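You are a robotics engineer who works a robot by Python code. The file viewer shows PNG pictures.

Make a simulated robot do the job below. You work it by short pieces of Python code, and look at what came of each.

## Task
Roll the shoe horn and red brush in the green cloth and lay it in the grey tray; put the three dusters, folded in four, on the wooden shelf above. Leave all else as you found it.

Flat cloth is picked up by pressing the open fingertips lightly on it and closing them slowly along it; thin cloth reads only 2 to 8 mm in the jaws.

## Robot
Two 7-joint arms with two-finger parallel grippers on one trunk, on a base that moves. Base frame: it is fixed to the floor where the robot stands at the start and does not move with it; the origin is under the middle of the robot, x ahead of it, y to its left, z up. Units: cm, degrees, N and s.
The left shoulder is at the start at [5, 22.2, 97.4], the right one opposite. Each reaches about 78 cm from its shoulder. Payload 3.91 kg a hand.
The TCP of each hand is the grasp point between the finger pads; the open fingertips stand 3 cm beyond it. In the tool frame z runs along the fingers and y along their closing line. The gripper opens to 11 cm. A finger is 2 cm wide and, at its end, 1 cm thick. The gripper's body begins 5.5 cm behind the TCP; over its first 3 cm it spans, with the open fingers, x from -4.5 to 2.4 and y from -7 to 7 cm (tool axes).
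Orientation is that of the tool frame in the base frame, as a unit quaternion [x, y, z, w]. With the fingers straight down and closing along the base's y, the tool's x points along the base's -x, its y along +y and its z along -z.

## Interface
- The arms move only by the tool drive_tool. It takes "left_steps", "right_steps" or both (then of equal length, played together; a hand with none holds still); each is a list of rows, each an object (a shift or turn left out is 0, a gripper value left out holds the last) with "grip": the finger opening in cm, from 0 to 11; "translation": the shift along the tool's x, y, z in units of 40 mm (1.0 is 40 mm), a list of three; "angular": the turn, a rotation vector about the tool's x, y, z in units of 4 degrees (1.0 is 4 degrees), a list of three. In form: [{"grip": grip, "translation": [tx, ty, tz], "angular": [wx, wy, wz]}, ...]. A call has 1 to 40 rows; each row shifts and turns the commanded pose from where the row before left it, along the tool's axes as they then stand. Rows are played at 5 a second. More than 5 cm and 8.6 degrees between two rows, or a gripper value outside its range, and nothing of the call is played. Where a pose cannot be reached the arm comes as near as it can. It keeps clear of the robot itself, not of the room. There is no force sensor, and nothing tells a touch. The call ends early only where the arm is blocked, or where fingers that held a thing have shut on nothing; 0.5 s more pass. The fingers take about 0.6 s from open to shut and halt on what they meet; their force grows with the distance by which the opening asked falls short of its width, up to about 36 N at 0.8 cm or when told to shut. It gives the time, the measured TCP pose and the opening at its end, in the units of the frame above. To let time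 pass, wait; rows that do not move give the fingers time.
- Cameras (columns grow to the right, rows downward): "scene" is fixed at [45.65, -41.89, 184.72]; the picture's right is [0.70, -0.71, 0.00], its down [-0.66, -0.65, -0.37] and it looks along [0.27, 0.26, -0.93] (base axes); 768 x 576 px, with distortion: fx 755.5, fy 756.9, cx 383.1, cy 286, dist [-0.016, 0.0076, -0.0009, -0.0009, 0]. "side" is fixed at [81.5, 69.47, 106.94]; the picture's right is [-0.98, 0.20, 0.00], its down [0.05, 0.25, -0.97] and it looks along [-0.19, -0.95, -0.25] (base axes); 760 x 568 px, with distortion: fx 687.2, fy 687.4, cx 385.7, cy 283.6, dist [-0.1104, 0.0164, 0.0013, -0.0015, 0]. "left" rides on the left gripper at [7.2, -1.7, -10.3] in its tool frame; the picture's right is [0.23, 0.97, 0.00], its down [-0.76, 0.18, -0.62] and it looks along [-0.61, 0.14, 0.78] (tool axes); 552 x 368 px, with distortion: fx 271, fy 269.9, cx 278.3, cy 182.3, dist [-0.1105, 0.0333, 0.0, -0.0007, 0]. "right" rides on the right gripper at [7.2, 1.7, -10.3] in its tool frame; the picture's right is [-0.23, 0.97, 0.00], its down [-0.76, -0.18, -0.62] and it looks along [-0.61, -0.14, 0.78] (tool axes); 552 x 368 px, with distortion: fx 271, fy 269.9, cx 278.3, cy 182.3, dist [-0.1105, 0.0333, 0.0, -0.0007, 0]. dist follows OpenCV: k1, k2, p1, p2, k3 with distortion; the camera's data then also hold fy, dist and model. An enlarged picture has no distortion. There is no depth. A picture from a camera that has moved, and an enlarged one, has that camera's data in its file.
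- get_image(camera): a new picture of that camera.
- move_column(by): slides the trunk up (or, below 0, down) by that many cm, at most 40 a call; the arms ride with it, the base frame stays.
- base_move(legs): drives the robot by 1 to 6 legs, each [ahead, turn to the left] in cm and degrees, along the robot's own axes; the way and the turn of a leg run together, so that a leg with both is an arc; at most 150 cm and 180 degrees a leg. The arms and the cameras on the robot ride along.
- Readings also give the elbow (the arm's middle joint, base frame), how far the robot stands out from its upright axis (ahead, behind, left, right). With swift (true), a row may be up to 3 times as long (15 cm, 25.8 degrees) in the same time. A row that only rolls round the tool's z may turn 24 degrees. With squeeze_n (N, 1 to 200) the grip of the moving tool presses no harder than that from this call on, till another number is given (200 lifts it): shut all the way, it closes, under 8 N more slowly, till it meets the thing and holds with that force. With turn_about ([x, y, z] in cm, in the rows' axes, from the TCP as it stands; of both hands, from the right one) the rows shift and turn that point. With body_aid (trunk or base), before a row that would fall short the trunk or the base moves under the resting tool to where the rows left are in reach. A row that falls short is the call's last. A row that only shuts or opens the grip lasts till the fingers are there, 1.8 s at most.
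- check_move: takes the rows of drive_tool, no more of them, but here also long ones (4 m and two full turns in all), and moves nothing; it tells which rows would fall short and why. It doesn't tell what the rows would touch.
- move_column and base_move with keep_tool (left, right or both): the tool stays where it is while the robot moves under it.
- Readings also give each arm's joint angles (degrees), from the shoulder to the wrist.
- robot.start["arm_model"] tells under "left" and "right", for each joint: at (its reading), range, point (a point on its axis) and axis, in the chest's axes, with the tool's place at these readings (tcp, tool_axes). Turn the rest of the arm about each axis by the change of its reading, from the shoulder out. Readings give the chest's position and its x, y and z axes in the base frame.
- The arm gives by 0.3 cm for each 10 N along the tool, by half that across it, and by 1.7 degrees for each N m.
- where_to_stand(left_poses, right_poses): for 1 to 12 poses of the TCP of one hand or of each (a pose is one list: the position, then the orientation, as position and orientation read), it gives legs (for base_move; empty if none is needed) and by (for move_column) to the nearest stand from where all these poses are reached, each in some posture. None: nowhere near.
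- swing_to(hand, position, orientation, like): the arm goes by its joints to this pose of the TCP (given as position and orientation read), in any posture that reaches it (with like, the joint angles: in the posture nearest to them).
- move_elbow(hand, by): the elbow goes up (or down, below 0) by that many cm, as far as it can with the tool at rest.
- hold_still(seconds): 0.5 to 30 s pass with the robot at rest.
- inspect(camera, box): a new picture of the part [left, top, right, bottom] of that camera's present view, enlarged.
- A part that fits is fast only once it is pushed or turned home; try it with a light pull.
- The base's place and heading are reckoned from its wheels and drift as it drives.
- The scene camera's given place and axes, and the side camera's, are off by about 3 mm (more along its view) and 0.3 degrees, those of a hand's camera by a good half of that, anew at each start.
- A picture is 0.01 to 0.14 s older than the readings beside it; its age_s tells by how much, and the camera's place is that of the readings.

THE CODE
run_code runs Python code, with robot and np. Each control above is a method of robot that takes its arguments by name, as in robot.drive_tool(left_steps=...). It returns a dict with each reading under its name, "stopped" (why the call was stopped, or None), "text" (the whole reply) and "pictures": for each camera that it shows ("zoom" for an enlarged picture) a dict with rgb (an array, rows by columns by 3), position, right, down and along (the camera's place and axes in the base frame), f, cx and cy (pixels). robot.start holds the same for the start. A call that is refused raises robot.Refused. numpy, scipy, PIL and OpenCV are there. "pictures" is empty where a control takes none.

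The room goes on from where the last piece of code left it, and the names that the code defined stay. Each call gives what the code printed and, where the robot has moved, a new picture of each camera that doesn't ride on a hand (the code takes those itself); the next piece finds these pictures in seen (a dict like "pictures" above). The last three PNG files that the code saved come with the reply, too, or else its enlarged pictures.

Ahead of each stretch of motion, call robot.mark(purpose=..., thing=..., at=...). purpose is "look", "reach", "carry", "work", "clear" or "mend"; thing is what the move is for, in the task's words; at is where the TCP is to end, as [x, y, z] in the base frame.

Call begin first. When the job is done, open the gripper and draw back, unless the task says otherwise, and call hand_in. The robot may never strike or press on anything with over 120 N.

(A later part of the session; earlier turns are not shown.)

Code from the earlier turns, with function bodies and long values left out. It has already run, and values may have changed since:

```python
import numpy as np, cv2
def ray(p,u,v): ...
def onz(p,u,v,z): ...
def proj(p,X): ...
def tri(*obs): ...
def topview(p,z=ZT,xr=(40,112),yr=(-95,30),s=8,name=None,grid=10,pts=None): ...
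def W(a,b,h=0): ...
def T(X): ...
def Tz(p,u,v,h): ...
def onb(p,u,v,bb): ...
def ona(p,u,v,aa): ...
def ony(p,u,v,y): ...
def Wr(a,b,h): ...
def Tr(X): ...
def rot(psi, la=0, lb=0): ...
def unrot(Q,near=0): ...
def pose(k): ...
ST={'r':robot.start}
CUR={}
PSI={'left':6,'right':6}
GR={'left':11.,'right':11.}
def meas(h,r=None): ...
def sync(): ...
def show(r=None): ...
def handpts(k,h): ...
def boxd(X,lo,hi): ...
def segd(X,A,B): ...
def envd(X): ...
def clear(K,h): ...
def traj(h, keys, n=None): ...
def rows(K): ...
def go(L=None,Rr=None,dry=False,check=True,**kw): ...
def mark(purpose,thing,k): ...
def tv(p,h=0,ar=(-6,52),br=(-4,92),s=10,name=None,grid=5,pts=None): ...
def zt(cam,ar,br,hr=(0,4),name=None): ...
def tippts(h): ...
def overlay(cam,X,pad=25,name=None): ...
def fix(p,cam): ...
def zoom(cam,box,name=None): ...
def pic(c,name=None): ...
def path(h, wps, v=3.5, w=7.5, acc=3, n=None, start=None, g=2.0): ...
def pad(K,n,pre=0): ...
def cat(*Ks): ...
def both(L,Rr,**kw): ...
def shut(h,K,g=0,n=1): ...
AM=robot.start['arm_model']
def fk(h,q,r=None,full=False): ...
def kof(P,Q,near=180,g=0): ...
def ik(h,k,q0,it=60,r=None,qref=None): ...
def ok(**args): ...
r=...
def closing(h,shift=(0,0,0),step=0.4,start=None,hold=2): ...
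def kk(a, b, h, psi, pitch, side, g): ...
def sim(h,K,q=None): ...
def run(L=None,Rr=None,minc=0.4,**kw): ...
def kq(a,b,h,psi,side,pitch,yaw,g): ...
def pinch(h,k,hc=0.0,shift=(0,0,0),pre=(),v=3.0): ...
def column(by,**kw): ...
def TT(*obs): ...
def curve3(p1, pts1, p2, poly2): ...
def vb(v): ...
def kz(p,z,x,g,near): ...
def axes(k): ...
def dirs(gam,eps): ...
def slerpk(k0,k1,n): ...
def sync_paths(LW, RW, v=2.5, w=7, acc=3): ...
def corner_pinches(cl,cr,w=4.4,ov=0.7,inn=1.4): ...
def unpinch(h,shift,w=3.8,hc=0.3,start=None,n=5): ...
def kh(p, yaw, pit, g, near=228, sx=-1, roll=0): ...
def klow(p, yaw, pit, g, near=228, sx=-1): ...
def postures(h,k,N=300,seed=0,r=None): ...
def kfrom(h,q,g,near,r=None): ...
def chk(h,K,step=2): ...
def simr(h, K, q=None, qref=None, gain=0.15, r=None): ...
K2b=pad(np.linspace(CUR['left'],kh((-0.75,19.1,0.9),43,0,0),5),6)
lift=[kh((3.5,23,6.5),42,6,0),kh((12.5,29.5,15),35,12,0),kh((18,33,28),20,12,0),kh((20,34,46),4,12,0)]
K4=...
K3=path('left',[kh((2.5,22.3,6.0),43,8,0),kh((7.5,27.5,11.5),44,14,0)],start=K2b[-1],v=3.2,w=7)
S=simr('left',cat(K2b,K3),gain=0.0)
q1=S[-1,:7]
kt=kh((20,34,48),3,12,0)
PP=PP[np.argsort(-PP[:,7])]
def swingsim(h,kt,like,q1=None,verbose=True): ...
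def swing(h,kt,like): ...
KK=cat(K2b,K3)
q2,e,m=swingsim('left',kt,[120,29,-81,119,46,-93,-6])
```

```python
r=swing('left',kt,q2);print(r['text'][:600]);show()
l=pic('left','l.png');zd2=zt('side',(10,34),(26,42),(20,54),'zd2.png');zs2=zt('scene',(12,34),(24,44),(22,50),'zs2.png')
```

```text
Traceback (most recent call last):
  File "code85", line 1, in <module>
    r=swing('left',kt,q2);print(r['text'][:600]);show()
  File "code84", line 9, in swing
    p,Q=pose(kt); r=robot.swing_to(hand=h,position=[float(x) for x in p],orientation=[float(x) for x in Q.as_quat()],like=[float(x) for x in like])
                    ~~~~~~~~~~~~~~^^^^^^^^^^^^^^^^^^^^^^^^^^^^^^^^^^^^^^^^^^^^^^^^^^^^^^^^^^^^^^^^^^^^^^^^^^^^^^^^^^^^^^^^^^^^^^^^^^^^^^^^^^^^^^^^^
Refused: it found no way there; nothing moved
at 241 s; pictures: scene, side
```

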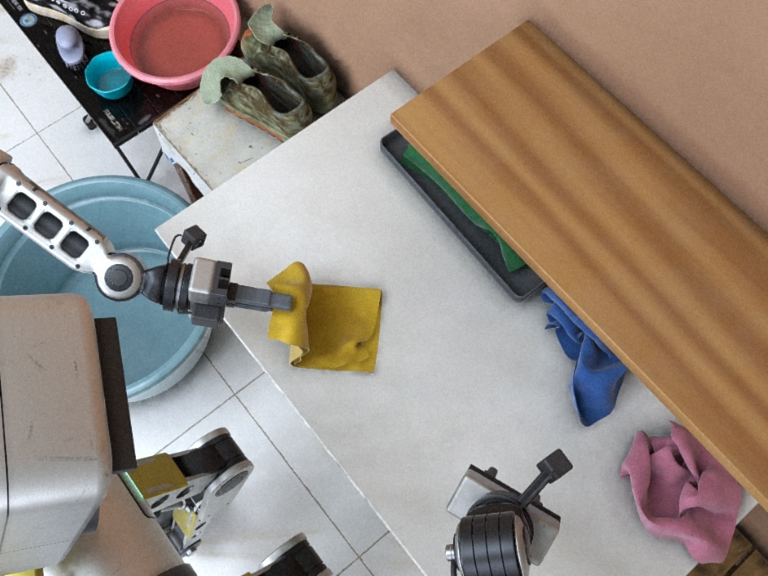

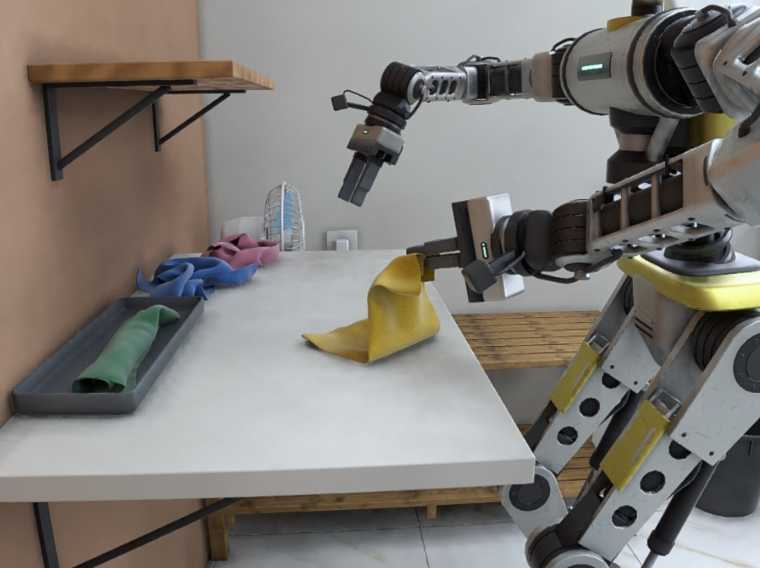

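```python
done=False
for kt,like in [(kh((19,35,40),15,12,0),[110,34,-85,128,55,-75,-25]),(kh((19,36,32),25,20,0),[100,42,-88,128,65,-55,-45]),(kh((16,37,27),45,25,0),[90,50,-92,128,80,-35,-75])]:
    q2,e,m=swingsim('left',kt,like);print(np.round(q2),round(e,2),m)
    if e<0.1 and m['shelf']>5 and m['table']>5:
        try:
            mark('carry','yellow duster',kt);r=swing('left',kt,q2);done=True;break
        except robot.Refused as ex: print('refused',ex)
show()
if done:
    l=pic('left','l.png');zd2=zt('side',(8,32),(26,44),(CUR['left'][2]-27,CUR['left'][2]+4),'zd2.png')
```

```text
[ 7.6 27.6 11.4] z [ 0.7   0.68 -0.24] wrist [-8. 13. 17.]
[ 5.4 35.  16.2] z [ 0.41  0.9  -0.17] wrist [-4. 15. 20.]
[ 3.4 38.6 17.6] z [ 0.18  0.93 -0.3 ] wrist [-1. 18. 24.]
[ 4.9 39.3 17.7] z [ 0.17  0.84 -0.52] wrist [ 1. 21. 29.]
[10.2 38.3 20.4] z [ 0.39  0.66 -0.64] wrist [ 2. 24. 35.]
[16.2 36.8 28. ] z [ 0.71  0.46 -0.54] wrist [ 1. 27. 40.]
[19. 35. 40.] z [ 0.94  0.25 -0.21] wrist [-2. 29. 45.]
[108.  37. -84. 132.  35. -82.  -4.] 0.01 {'table': 8.3, 'shelf': 8.2, 'wall': 29.1, 'strut': 14.5, 'tray': 28.1}
refused it found no way there; nothing moved
[ 7.6 27.6 11.4] z [ 0.7   0.68 -0.24] wrist [-8. 13. 17.]
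[ 5.4 34.4 15.7] z [ 0.44  0.88 -0.17] wrist [-4. 15. 19.]
[ 3.2 38.  16.8] z [ 0.22  0.94 -0.27] wrist [-2. 17. 23.]
[ 4.  39.1 16.6] z [ 0.17  0.88 -0.45] wrist [ 0. 20. 27.]
[ 8.2 38.6 17.8] z [ 0.31  0.74 -0.59] wrist [ 1. 22. 31.]
[14.2 37.5 22.7] z [ 0.59  0.57 -0.57] wrist [ 1. 25. 35.]
[19. 36. 32.] z [ 0.85  0.4  -0.34] wrist [ 0. 27. 40.]
[ 97.  42. -85. 133.  33. -70. -12.] 0.0 {'table': 8.3, 'shelf': 7.4, 'wall': 28.9, 'strut': 13.6, 'tray': 28.1}
refused it found no way there; nothing moved
[ 7.6 27.6 11.4] z [ 0.7   0.68 -0.24] wrist [-8. 13. 17.]
[ 6.5 32.9 15.6] z [ 0.51  0.85 -0.15] wrist [-5. 14. 19.]
[ 5.1 36.4 17.8] z [ 0.33  0.93 -0.18] wrist [-2. 16. 22.]
[ 5.  38.1 18.5] z [ 0.24  0.93 -0.29] wrist [-0. 18. 25.]
[ 7.2 38.5 19.3] z [ 0.27  0.86 -0.42] wrist [ 1. 19. 29.]
[11.3 38.  21.8] z [ 0.43  0.76 -0.48] wrist [ 2. 21. 32.]
[16. 37. 27.] z [ 0.64  0.64 -0.42] wrist [ 2. 23. 36.]
[ 88.  52. -83. 134.  44. -47. -35.] 0.01 {'table': 8.3, 'shelf': 10.9, 'wall': 31.6, 'strut': 17.0, 'tray': 28.1}
refused it found no way there; nothing moved
left tip [  7.64  27.59  11.47 225.77 -54.69 -53.4    0.29] j [55.0, 77.0, -103.4, 138.4, 121.5, 27.7, -156.1] elb [-17.12 -11.54  29.1 ]
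right tip [ 14.09  64.03  13.14 199.95 -25.15   7.69   4.64] j [86.4, 72.7, -89.4, 127.7, -109.8, 68.0, 38.5] elb [-13.48  89.3   33.8 ]
clock 240.9 stopped None chest [-29.05  39.19  34.43]
at 241 s; pictures: scene, side
```

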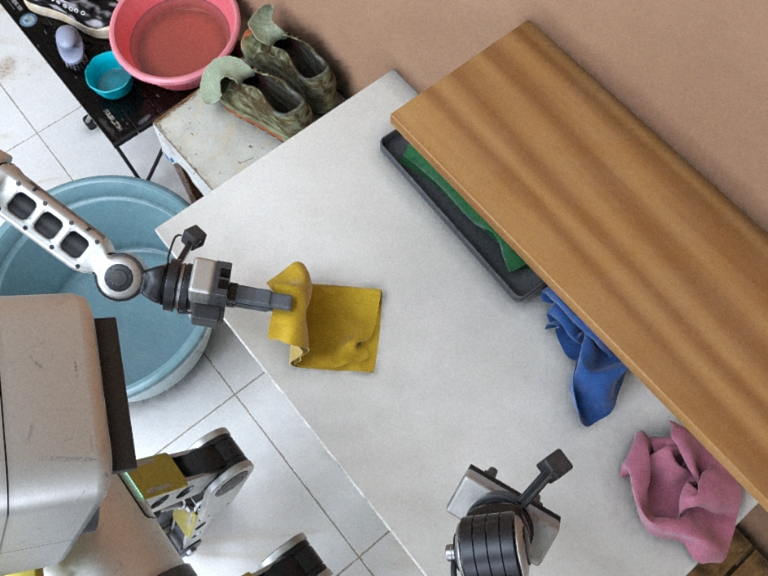

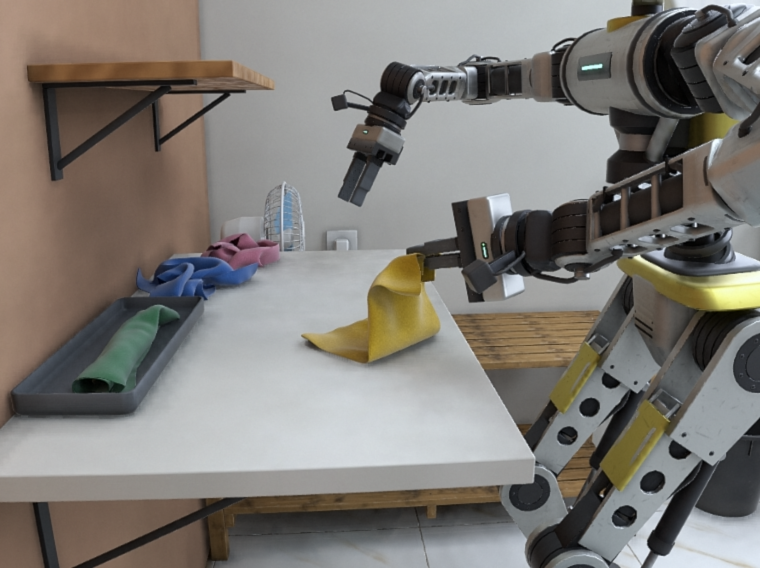

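```python
q0=np.array(ST['r']['left_joint angles'])
cands=dict(
 direct=[kh((12.5,30.5,17),42,14,0),kh((18,33,28),22,14,0),kh((20,34,46),4,12,0)],
 thru=[kh((9,34,17),60,16,0),kh((13,37,25),55,22,0),kh((19,36,35),25,18,0),kh((20,34,47),4,12,0)],
 thru2=[kh((8.5,35,17),66,18,0),kh((12,38,24),62,26,0),kh((18,37,34),32,22,0),kh((20,34,47),4,12,0)],
 down=[kh((11,32,16),48,24,0),kh((16,35,24),40,30,0),kh((19,35,35),20,22,0),kh((20,34,47),4,12,0)])
for nm,w_ in cands.items():
    K=path('left',w_,v=3.8,w=7)
    K4=path('left',[kh((24,34,53),0,15,0),kh((34,34,54),0,20,0),kh((44,34,48),0,20,0),kh((42,34,43),0,20,0),kh((33,34,36),0,25,0)],start=K[-1],v=4)
    print(nm,len(K),len(K4),chk('left',cat(K,K4),1))
    print(np.round(simr('left',K,gain=0.0)[::2,:8],0))
```

```text
direct 16 16 left hand would fall short: row 7, 8, 9, 10, 11, 12, 13, 14, 15, 16, 17, 18, 19, 20, 21 (row 7: joint 3, 5 at its end (1 is at the shoulder); short by 1.4 cm and 3.0 degrees; another posture of the arm reaches the last pose; with body_aid the robot looks for a place from which the rows are in reach)
[[  55.   77. -104.  139.  123.   28. -157.    0.]
 [  61.   75. -103.  139.  135.   28. -165.    0.]
 [  82.   67. -112.  140.  156.   34. -172.    0.]
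 [ 116.   49. -137.  141.  164.   51. -153.    0.]
 [ 142.   21. -147.  143.  164.   64. -124.    9.]
 [ 170.  -19. -147.  144.  164.   51.  -69.   19.]
 [ 170.  -19. -147.  143.  164.   21.  -52.   28.]
 [ 170.  -15. -146.  137.  136.   -6.  -11.   35.]]
thru 23 16 left hand would fall short: row 10, 11, 12, 13, 14, 15, 16, 17, 18, 19, 20, 21, 24 (row 10: joint 3, 5 at its end (1 is at the shoulder); short by 0.6 cm and 2.0 degrees; another posture of the arm reaches the last pose; with body_aid the robot looks for a place from which the rows are in reach)
[[  55.   77. -104.  139.  123.   28. -157.    0.]
 [  58.   77. -103.  138.  125.   22. -158.    0.]
 [  71.   73. -106.  137.  138.   12. -165.    0.]
 [  92.   65. -118.  138.  157.   15. -172.    0.]
 [ 132.   45. -141.  136.  164.   21. -146.    0.]
 [ 148.   32. -147.  135.  164.   23. -127.    1.]
 [ 158.   19. -147.  135.  164.   30. -111.    6.]
 [ 168.    3. -147.  136.  164.   36.  -92.   11.]
 [ 170.   -8. -147.  136.  164.   33.  -75.   15.]
 [ 170.  -14. -147.  137.  164.   21.  -59.   24.]
 [ 170.  -15. -147.  137.  156.   -4.  -33.   35.]
 [ 170.   14. -134.  121.   64.  -49.   26.    0.]]
thru2 25 16 left hand would fall short: row 12, 13, 14, 15, 16, 17, 18, 19, 20, 21, 22, 23, 37 (row 12: joint 3, 5 at its end (1 is at the shoulder); short by 0.6 cm and 2.0 degrees; another posture of the arm reaches the last pose; with body_aid the robot looks for a place from which the rows are in reach)
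[[  55.   77. -104.  139.  123.   28. -157.    0.]
 [  57.   77. -102.  137.  122.   21. -156.    0.]
 [  65.   74. -102.  135.  126.    8. -156.    0.]
 [  87.   68. -116.  134.  139.    5. -159.    0.]
 [ 116.   54. -133.  135.  158.   12. -158.    0.]
 [ 140.   39. -143.  132.  164.   10. -138.    0.]
 [ 151.   28. -147.  131.  164.   15. -122.    1.]
 [ 161.   16. -147.  133.  164.   24. -106.    6.]
 [ 170.    3. -147.  133.  164.   29.  -88.    9.]
 [ 170.   -6. -147.  133.  164.   25.  -74.   14.]
 [ 170.  -13. -147.  135.  164.   15.  -57.   24.]
 [ 170.  -15. -147.  136.  154.   -4.  -31.   34.]
 [ 170.   14. -134.  121.   64.  -49.   26.    0.]]
down 18 16 left hand would fall short: row 5, 6, 7, 8, 9, 10, 11, 12, 13, 14, 15, 16, 18, 19, 20, 21, 22, 23 (row 5: joint 3, 5 at its end (1 is at the shoulder); short by 1.7 cm and 2.0 degrees; another posture of the arm reaches the last pose; with body_aid the robot looks for a place from which the rows are in reach)
[[  55.   77. -104.  139.  123.   28. -157.    0.]
 [  68.   75. -109.  140.  145.   26. -172.    0.]
 [ 116.   54. -142.  140.  164.   32. -162.    0.]
 [ 145.   25. -147.  137.  164.   32. -126.    7.]
 [ 161.   10. -147.  135.  164.   28. -102.   10.]
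 [ 170.   -4. -147.  136.  164.   29.  -81.   12.]
 [ 170.  -12. -147.  136.  164.   24.  -66.   18.]
 [ 170.  -16. -147.  137.  164.    7.  -48.   29.]
 [ 170.  -14. -147.  135.  125.   -7.   -2.   33.]]
at 241 s; pictures: scene, side
```

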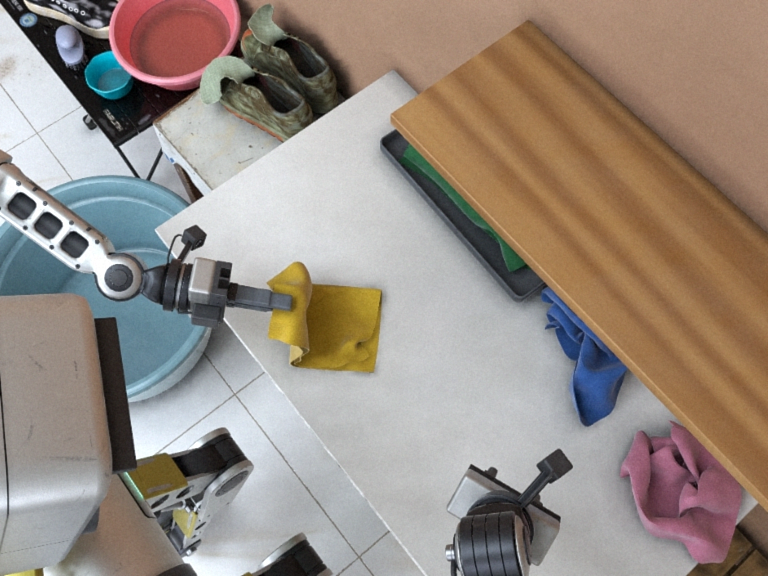

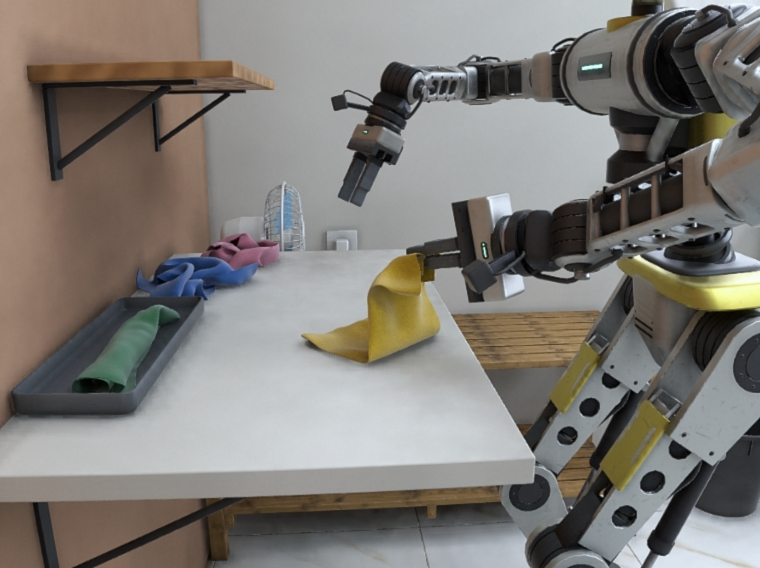

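```python
import itertools,time
t0=time.time();res=[]
for y1,p1,y2,p2 in itertools.product((64,70,76),(8,14,20),(62,72),(14,22,30)):
    w_=[kh((8.5,35,17),y1,p1,0),kh((12,38,24),y2,p2,0),kh((18,37,34),35,22,0),kh((20,34,47),4,12,0)]
    K=path('left',w_,v=3.8,w=7.5)
    S=sim('left',K); lo,hi=np.array(AM['left']['range']).T
    mg=np.minimum(S[:,:7]-lo,hi-S[:,:7])[:,[0,1,2,4,5,6]].min();dj=np.abs(np.diff(S[:,:7],axis=0)).max()
    res.append((S[:,7].max()>0.5,-round(mg),round(dj),y1,p1,y2,p2,len(K),np.round(S[-1,:7]).tolist()))
    if time.time()-t0>50: break
res.sort()
for r_ in res[:14]:
    y1,p1,y2,p2=r_[3:7]
    K=path('left',[kh((8.5,35,17),y1,p1,0),kh((12,38,24),y2,p2,0),kh((18,37,34),35,22,0),kh((20,34,47),4,12,0)],v=3.8,w=7.5)
    print(r_,chk('left',K,1)[:110])
```

```text
(np.False_, -15, 17, 70, 14, 72, 14, 27, [111.0, 28.0, -73.0, 121.0, 41.0, -97.0, -11.0]) every row is in reach
(np.False_, -15, 21, 70, 8, 72, 14, 27, [130.0, 30.0, -93.0, 121.0, 50.0, -85.0, 1.0]) every row is in reach
(np.False_, -15, 22, 76, 20, 72, 30, 28, [108.0, 27.0, -70.0, 121.0, 39.0, -99.0, -13.0]) every row is in reach
(np.False_, -15, 23, 70, 8, 62, 30, 28, [111.0, 28.0, -73.0, 121.0, 41.0, -97.0, -11.0]) every row is in reach
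(np.False_, -15, 29, 70, 14, 62, 30, 25, [116.0, 29.0, -78.0, 121.0, 44.0, -94.0, -7.0]) every row is in reach
(np.False_, -15, 32, 76, 8, 62, 30, 28, [136.0, 30.0, -99.0, 121.0, 53.0, -81.0, 5.0]) every row is in reach
(np.False_, -15, 35, 76, 8, 62, 22, 28, [120.0, 30.0, -83.0, 121.0, 46.0, -91.0, -5.0]) every row is in reach
(np.False_, -15, 36, 70, 14, 62, 22, 25, [109.0, 28.0, -71.0, 121.0, 40.0, -99.0, -13.0]) every row is in reach
(np.False_, -15, 36, 76, 8, 72, 14, 29, [133.0, 30.0, -96.0, 121.0, 52.0, -83.0, 3.0]) every row is in reach
(np.False_, -15, 43, 76, 14, 62, 30, 27, [135.0, 30.0, -98.0, 121.0, 52.0, -81.0, 4.0]) every row is in reach
(np.False_, -15, 49, 76, 14, 62, 22, 27, [118.0, 30.0, -81.0, 121.0, 45.0, -92.0, -6.0]) every row is in reach
(np.False_, -14, 25, 70, 8, 62, 22, 25, [105.0, 27.0, -67.0, 121.0, 37.0, -101.0, -15.0]) every row is in reach
(np.False_, -14, 31, 76, 20, 62, 30, 27, [115.0, 29.0, -77.0, 121.0, 43.0, -95.0, -8.0]) every row is in reach
(np.False_, -13, 41, 76, 8, 62, 14, 28, [104.0, 26.0, -66.0, 121.0, 36.0, -102.0, -16.0]) every row is in reach
at 241 s; pictures: scene, side
```

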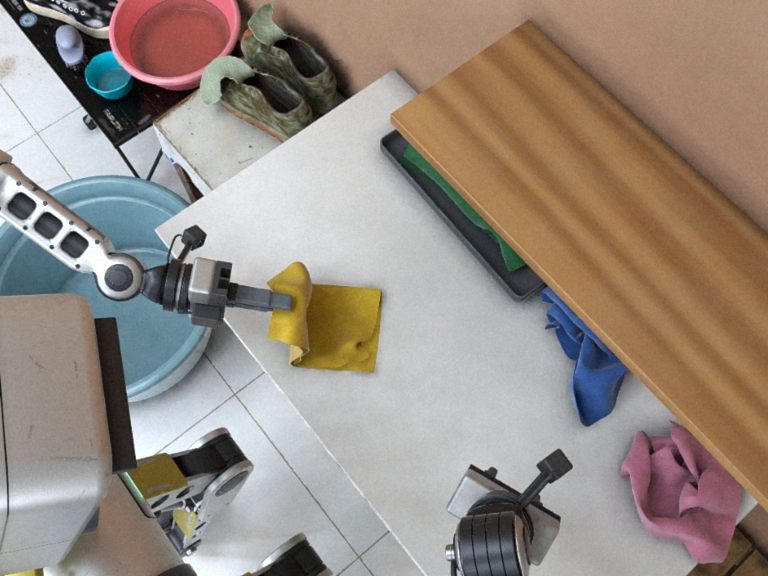

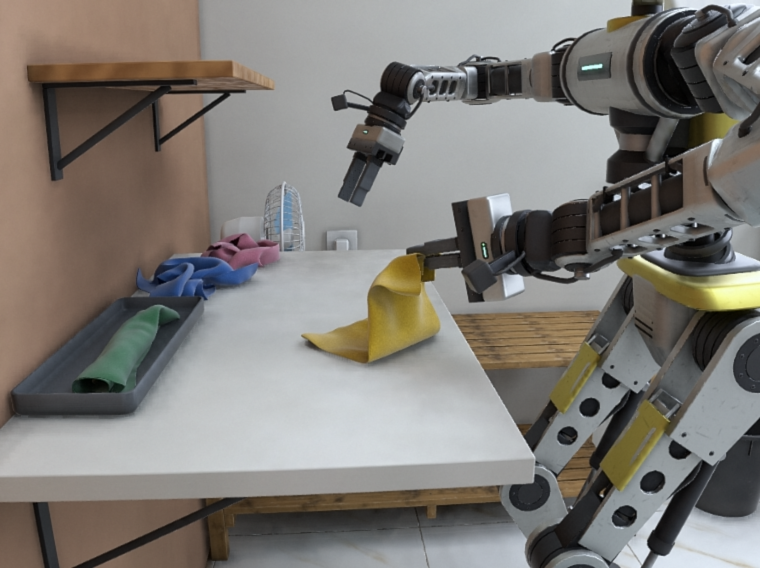

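```python
for (y1,p1,y2,p2) in [(71,14,68,20),(70,14,72,14)]:
    K=path('left',[kh((8.5,35,17),y1,p1,0),kh((12,38,24),y2,p2,0),kh((18,37,35),35,20,0),kh((21,34,49),2,14,0)],v=3.8,w=7.5)
    S=sim('left',K);print(np.round(S[-1,:8]),np.abs(np.diff(S[:,:7],axis=0)).max())
    if S[:,7].max()<0.5 and S[-1,5]<0 and 'every row' in chk('left',K,1): break
mark('carry','yellow duster',K[-1])
run(K);show()
l=pic('left','l.png');zd2=zt('side',(10,34),(26,42),(22,53),'zd2.png');zs2=zt('scene',(14,32),(24,44),(24,50),'zs2.png')
```

```text
[126.  28. -86. 115.  52. -89.  -6.   0.] 34.63105033337965
left rows 26 max step [4.1 6. ] {}
left tip [ 21.06  33.97  49.01 268.03 -76.36  -2.57   0.29] j [125.1, 28.3, -85.1, 115.0, 51.1, -89.5, -5.8] elb [-1.89  4.64 50.3 ]
right tip [ 14.09  64.02  13.15 199.95 -25.15   7.69   4.64] j [86.3, 72.7, -89.5, 127.7, -109.9, 67.9, 38.5] elb [-13.48  89.3   33.8 ]
clock 246.9 stopped None chest [-29.05  39.18  34.48]
at 248 s; pictures: scene, side, l.png, zd2.png, zs2.png
```

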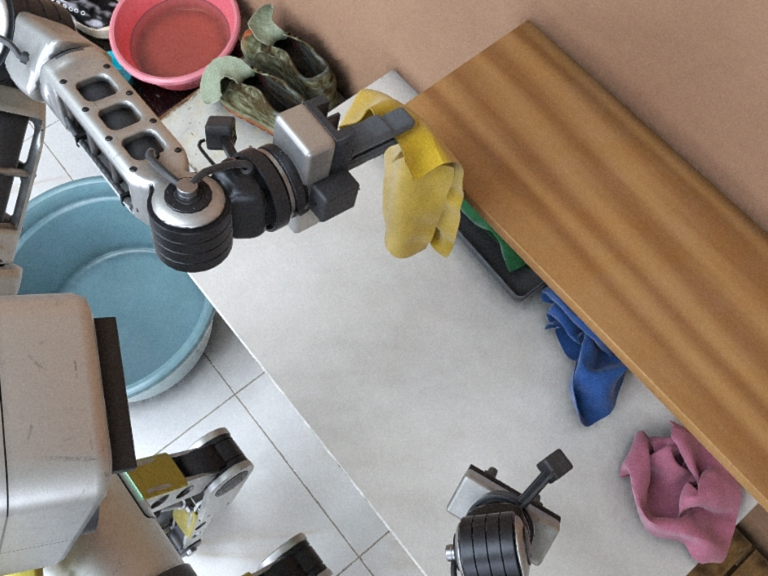

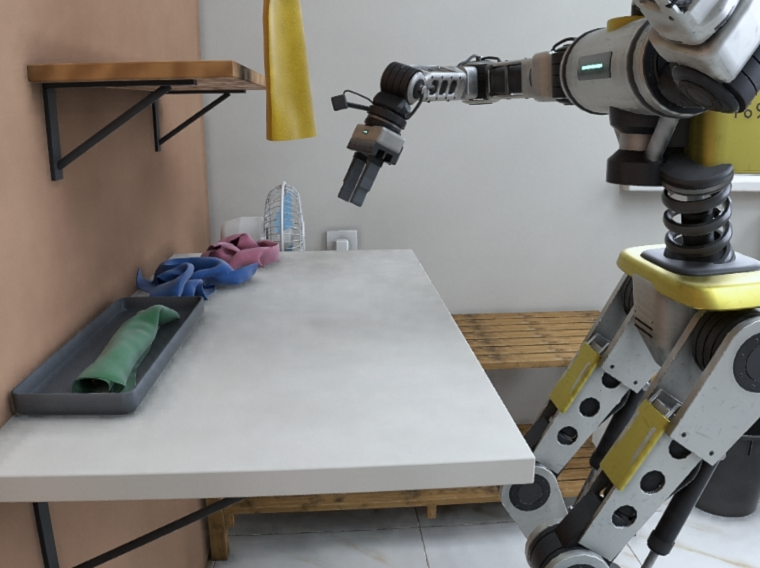

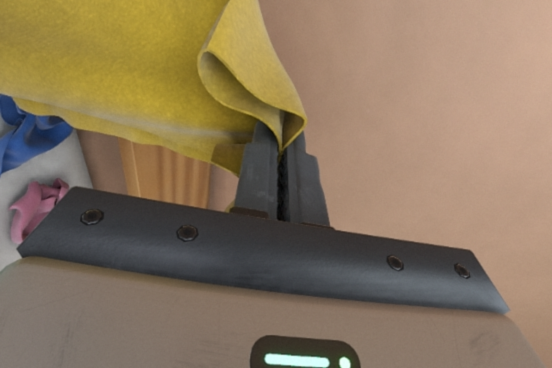

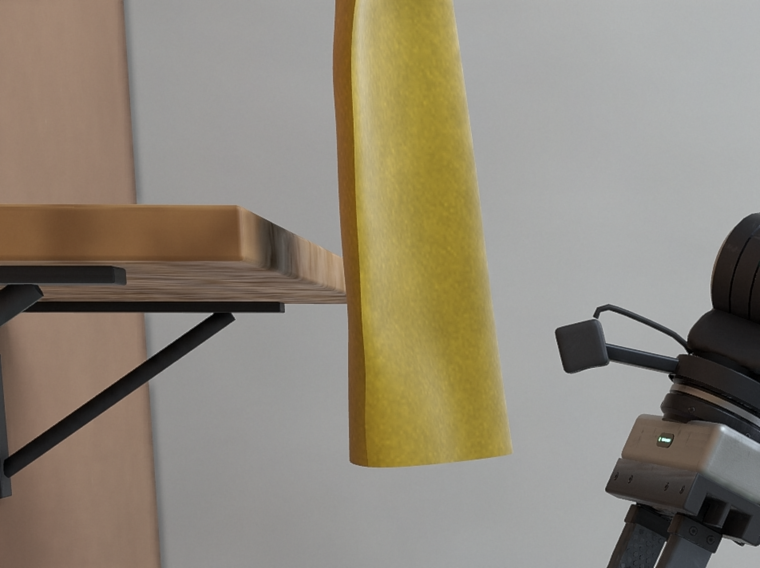

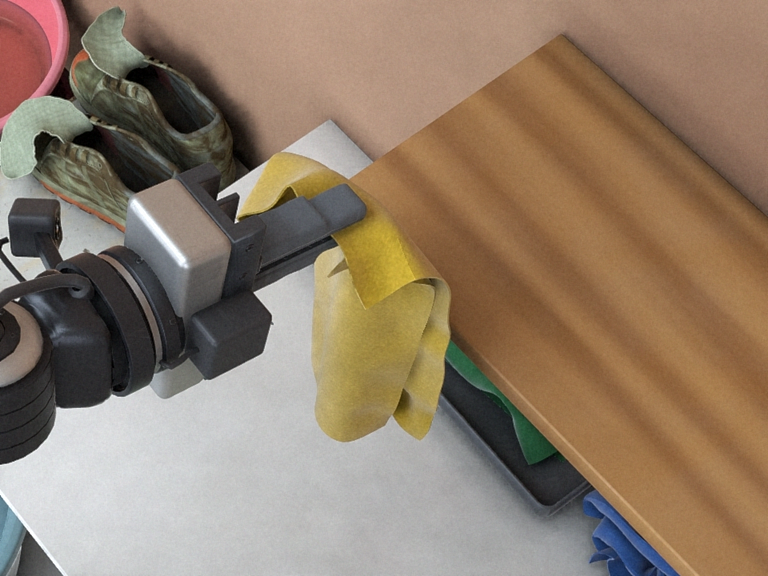

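```python
zs2=zoom('scene',[325,80,500,270],'zs2.png');zd2=zoom('side',[200,0,400,150],'zd2.png');r_=pic('right','r.png')
print(T(r_['position']))
```

```text
[14.96 65.25 28.41]
at 248 s; pictures: zs2.png, zd2.png, r.png
```

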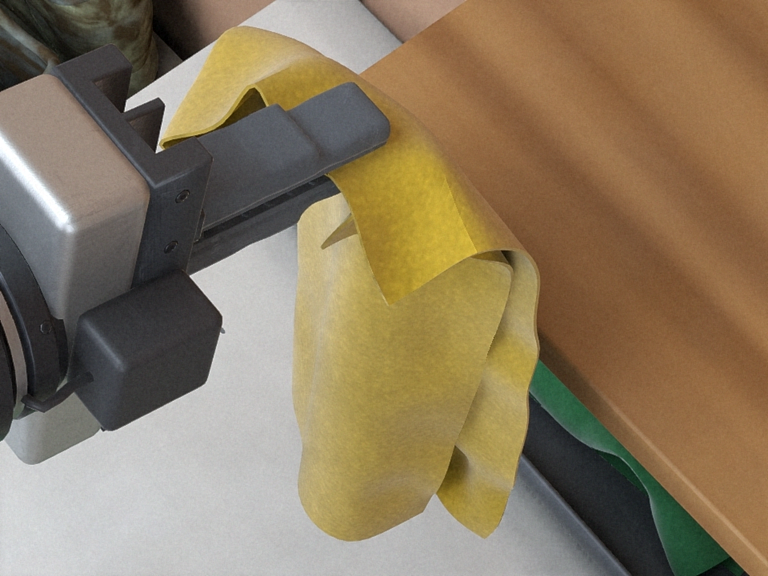

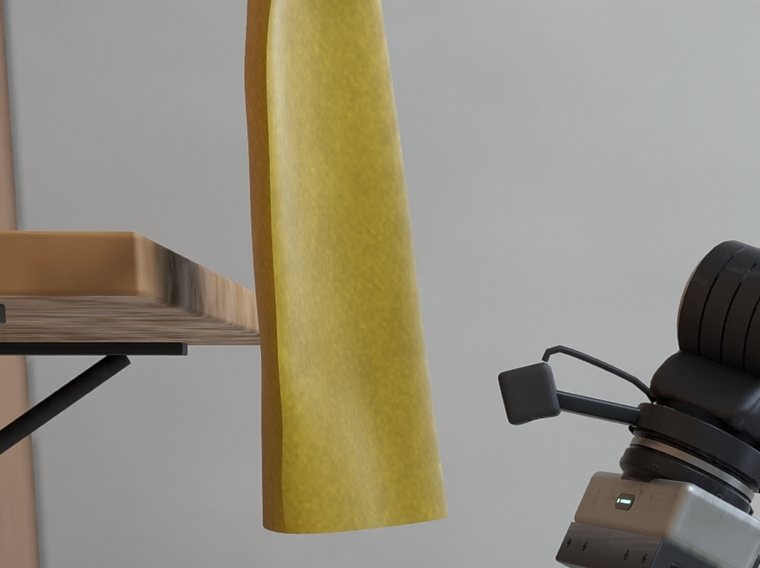

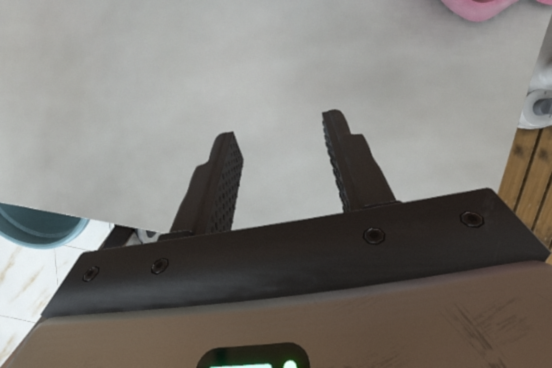

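```python
print('fold bottom',np.round(onb(zd2,283,533,28.5),1),np.round(onb(zd2,263,525,30),1),'crest',np.round(onb(zd2,447,516,33),1))
for uv in [(298,490),(315,528),(345,540),(425,510),(487,538),(437,492),(455,447)]: print(uv,np.round(Tz(zs2,*uv,25.5),1))
for uv,h_ in [((390,303),48),((162,145),46.5),((230,27),48),((322,247),45),((505,252),48)]: print(uv,np.round(Tz(zs2,*uv,h_),1))
tv(pic('scene'),33.7,(22,52),(20,86),12,'tv.png')
```

```text
fold bottom [23.8 28.5 25.2] [24.5 30.  25.4] crest [18.7 33.  25.5]
(298, 490) [19.  33.4 25.5]
(315, 528) [18.5 35.1 25.5]
(345, 540) [19.1 36.2 25.5]
(425, 510) [22.3 37.2 25.5]
(487, 538) [23.4 39.6 25.5]
(437, 492) [23.2 36.9 25.5]
(455, 447) [25.  35.9 25.5]
(390, 303) [18.2 38.6 48. ]
(162, 145) [16.9 29.3 46.5]
(230, 27) [20.6 28.1 48. ]
(322, 247) [19.  34.5 45. ]
(505, 252) [21.9 39.5 48. ]
at 248 s; pictures: tv.png
```

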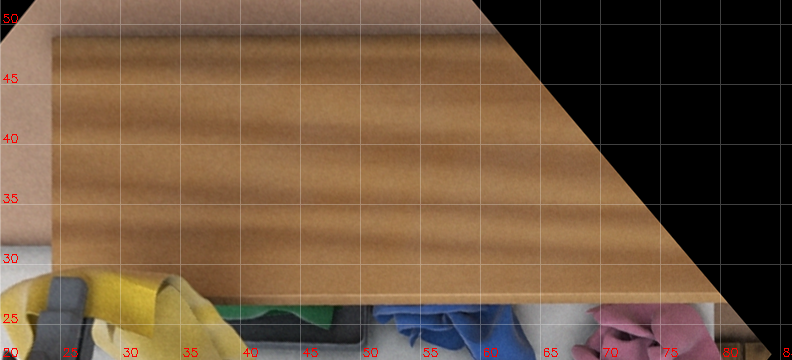

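```python
K=path('left',[kh((25,34,42),0,22,0),kh((31,34,38.6),0,30,0),kh((41,34,38.6),0,33,0)+(1.8,)],v=2.4,w=6)
go(K,dry=True)
print(np.round(sim('left',K)[::3]))
mark('work','yellow duster',K[-1])
run(K);show()
l=pic('left','l.png');zd2=zt('side',(20,48),(26,42),(22,44),'zd2.png');zs2=zt('scene',(22,46),(24,44),(28,40),'zs2.png')
```

```text
left rows 15 max step [2.6 3.1] {'shelf': (4.0, 8)}
every row is in reach
[[125.  28. -85. 115.  52. -90.  -6.   0.  -2.   5.  50.  -0.  33.  54.]
 [122.  27. -87. 114.  51. -89.  -4.   0.  -1.   5.  49.   1.  34.  52.]
 [116.  26. -90. 106.  52. -84.  -8.   0.   1.   6.  47.   7.  34.  50.]
 [113.  21. -91.  89.  56. -76. -18.   0.   2.   8.  45.  14.  34.  50.]
 [111.  15. -91.  71.  58. -70. -28.   0.   3.  11.  45.  20.  34.  51.]
 [110.  12. -91.  63.  59. -67. -32.   0.   4.  13.  44.  23.  34.  51.]]
left rows 15 max step [2.6 3.1] {'shelf': (4.0, 8)}
left tip [ 41.08  34.03  38.54 270.22 -57.21  -0.03   0.29] j [109.4, 11.8, -90.8, 62.5, 59.3, -66.7, -32.2] elb [ 3.89 12.94 44.2 ]
right tip [ 14.09  64.03  13.15 199.95 -25.15   7.69   4.64] j [86.4, 72.7, -89.4, 127.7, -109.7, 68.0, 38.5] elb [-13.48  89.3   33.7 ]
clock 250.8 stopped None chest [-29.05  39.18  34.4 ]
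at 252 s; pictures: scene, side, l.png, zd2.png, zs2.png
```

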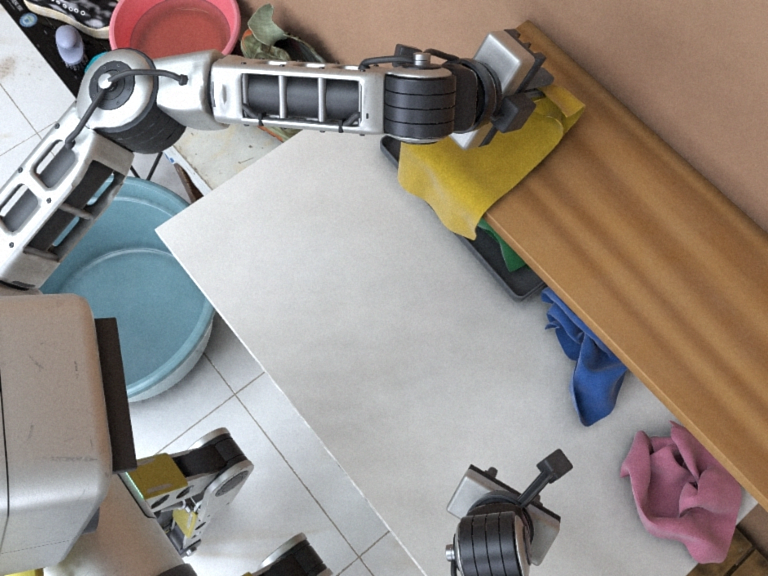

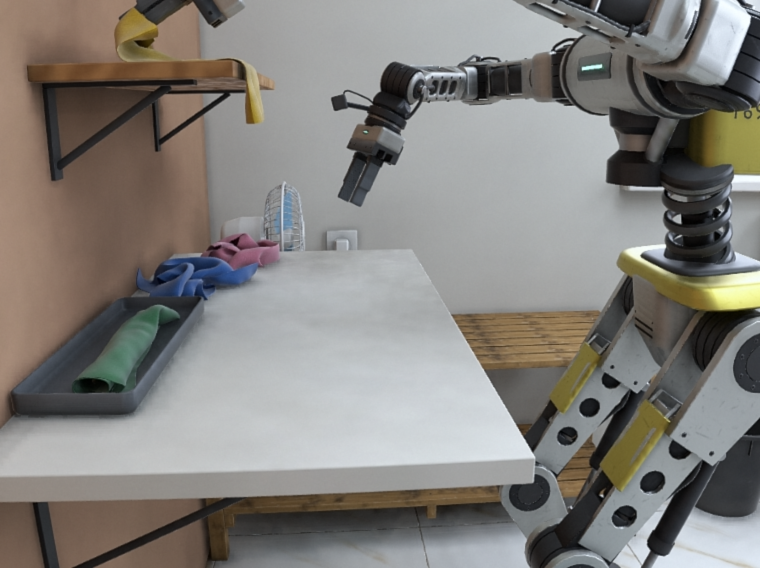

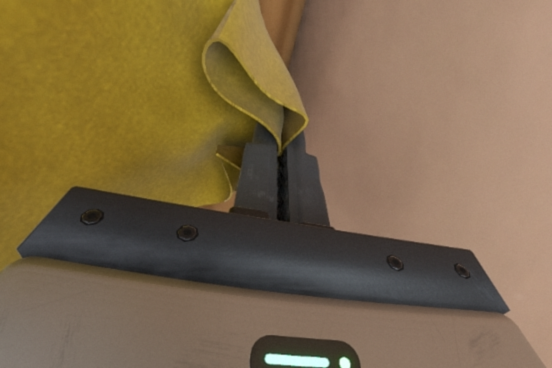

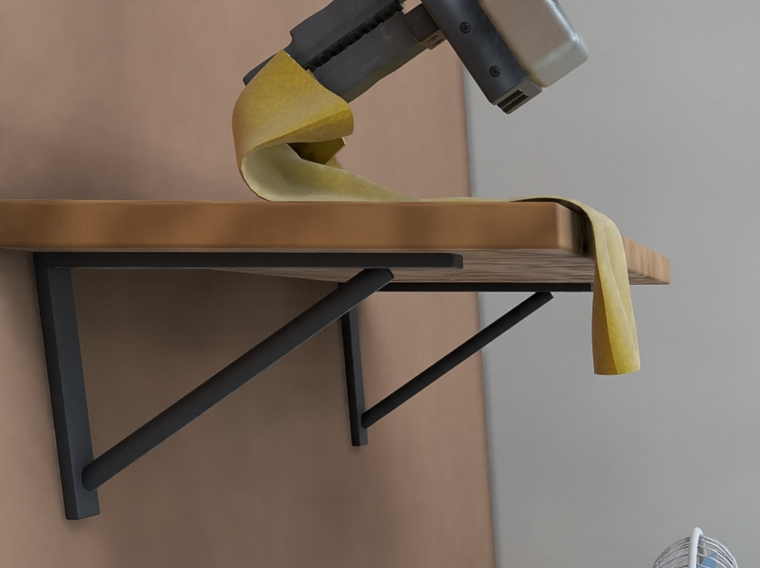

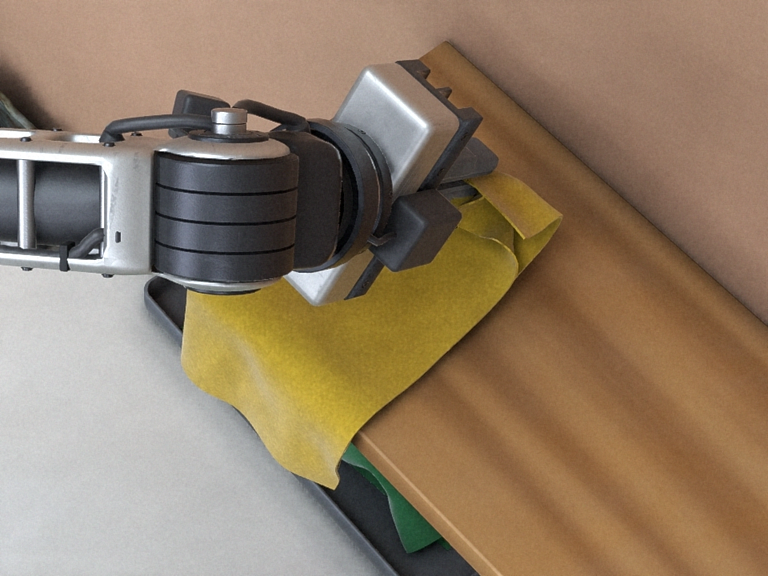

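```python
K=path('left',[kh((43.5,34,42.5),0,26,0),kh((44.2,34,48.2),0,18,0)],v=2.0,w=6)
mark('work','yellow duster',K[-1])
run(K);show()
l=pic('left','l.png');zd2=zt('side',(20,48),(26,42),(26,46),'zd2.png');zs2=zt('scene',(24,46),(24,44),(33,48),'zs2.png')
```

```text
left rows 9 max step [1.6 2.6] {'shelf': (4.1, 0), 'wall': (4.1, 9)}
left tip [ 44.29  34.05  48.21 270.28 -72.03   0.1    0.29] j [114.1, 7.3, -91.4, 51.9, 52.5, -57.4, -33.2] elb [ 3.25 15.23 46.5 ]
right tip [ 14.09  64.03  13.14 199.95 -25.15   7.69   4.64] j [86.4, 72.7, -89.4, 127.7, -109.7, 68.0, 38.5] elb [-13.48  89.3   33.7 ]
clock 254.4 stopped None chest [-29.05  39.18  34.37]
at 255 s; pictures: scene, side, l.png, zd2.png, zs2.png
```

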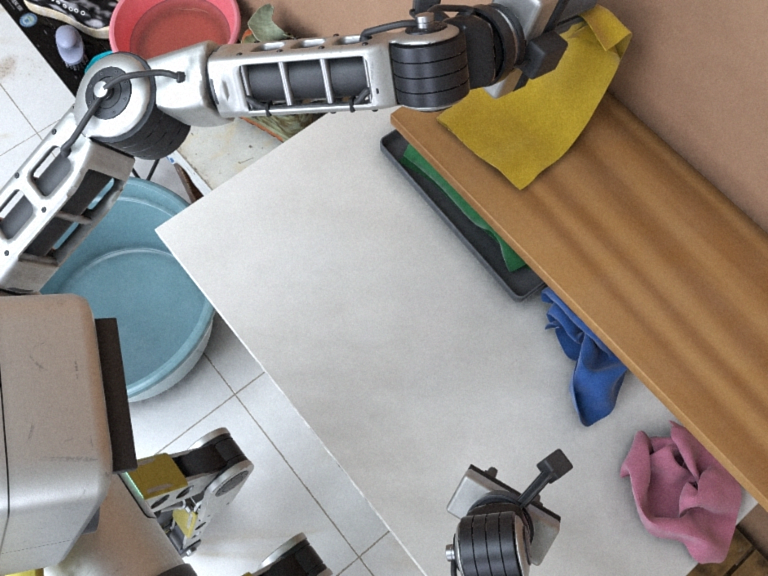

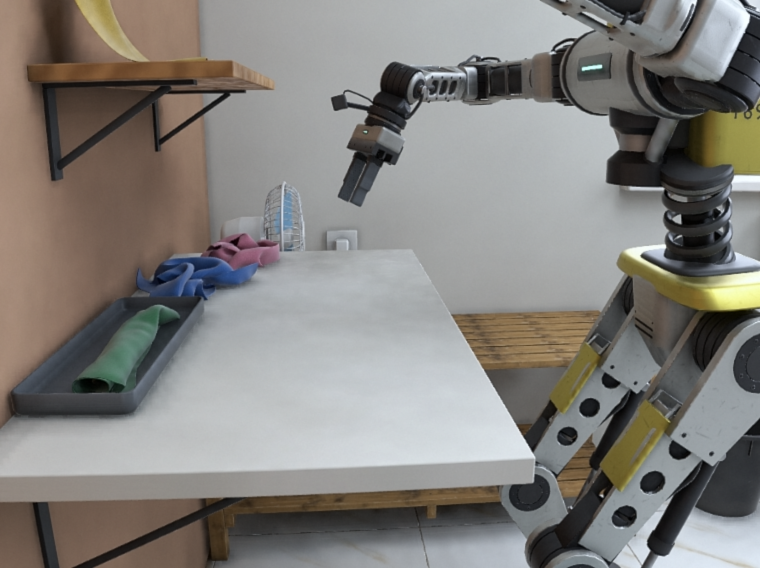

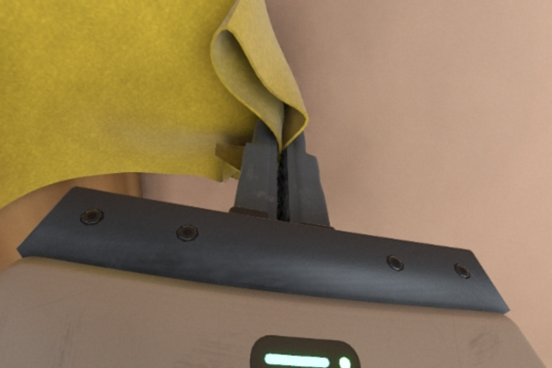

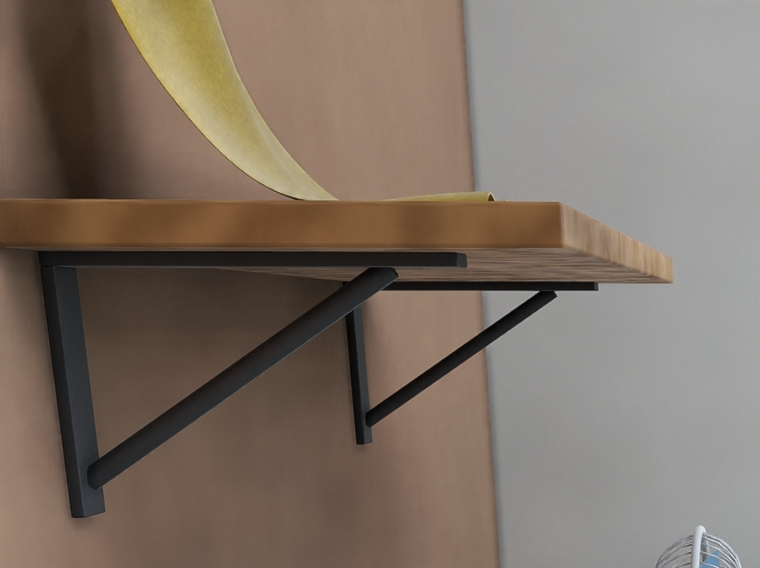

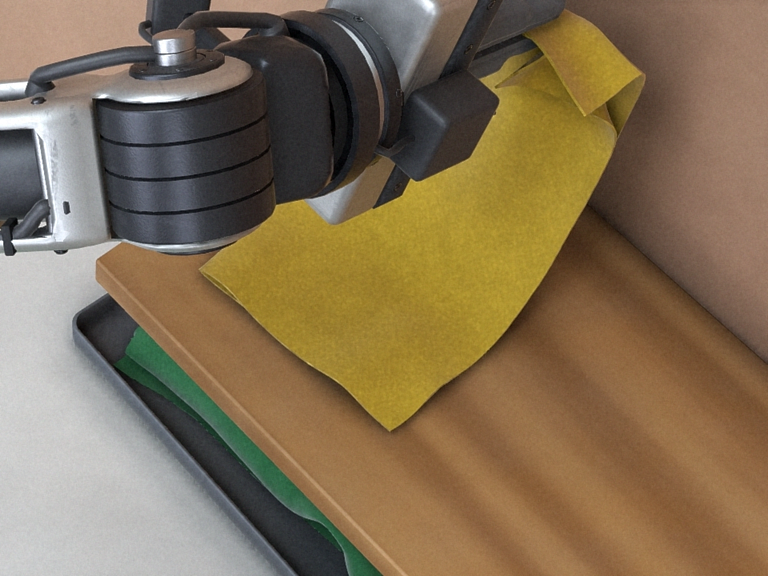

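```python
print(Tz(zs2,200,270,34.2),Tz(zs2,390,430,34.0),Tz(zs2,97,260,33.7))
z3=zoom('scene',[540,0,650,90],'z3.png');zl=zoom('left',[170,20,350,200],'zl.png')
```

```text
[30.74 28.38 34.2 ] [32.01 41.02 34.  ] [27.33 24.39 33.7 ]
at 255 s; pictures: z3.png, zl.png
```

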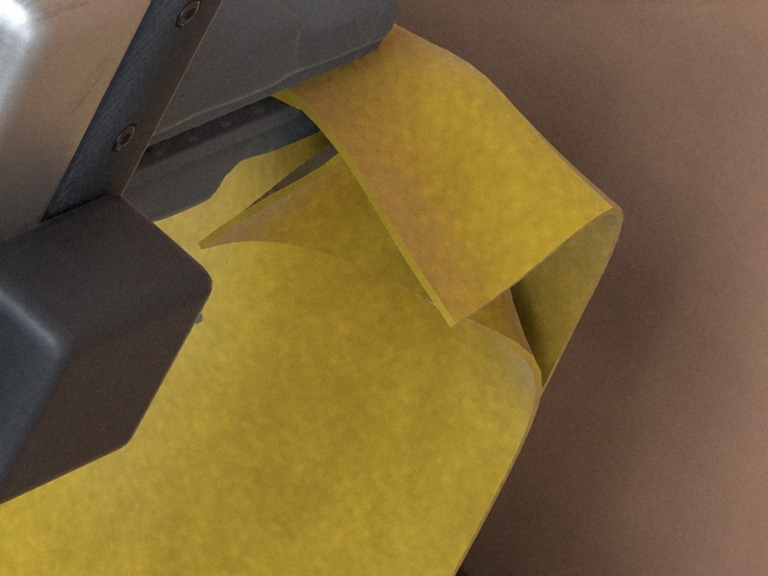

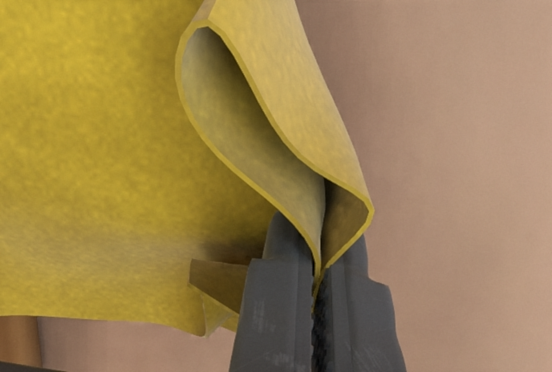

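```python
K=path('left',[kh((42.5,34.3,45),-2,20,0),kh((38.5,36,42.4),-4,22,0,roll=-12),kh((35.0,38,40.2),-5,22,0,roll=-30)],v=2.0,w=6)
print(np.round(axes(K[-1]),2))
mark('work','yellow duster',K[-1])
run(K);show()
l=pic('left','l.png');zd2=zt('side',(24,48),(26,42),(30,44),'zd2.png');zs2=zt('scene',(28,46),(28,44),(33,42),'zs2.png')
```

```text
[[ 0.11 -0.88  0.46]
 [ 0.37  0.47  0.8 ]
 [ 0.92 -0.08 -0.37]]
left rows 11 max step [1.9 5.4] {'shelf': (4.9, 10), 'wall': (4.1, 0)}
left tip [ 35.1   38.07  40.15 244.77 -67.93   5.72   0.29] j [117.2, 10.3, -100.2, 81.2, 49.7, -74.4, -36.0] elb [ 2.56 13.6  47.6 ]
right tip [ 14.09  64.03  13.14 199.95 -25.15   7.69   4.64] j [86.4, 72.7, -89.4, 127.7, -109.8, 67.9, 38.5] elb [-13.48  89.3   33.8 ]
clock 257.4 stopped None chest [-29.04  39.18  34.43]
at 258 s; pictures: scene, side, l.png, zd2.png, zs2.png
```

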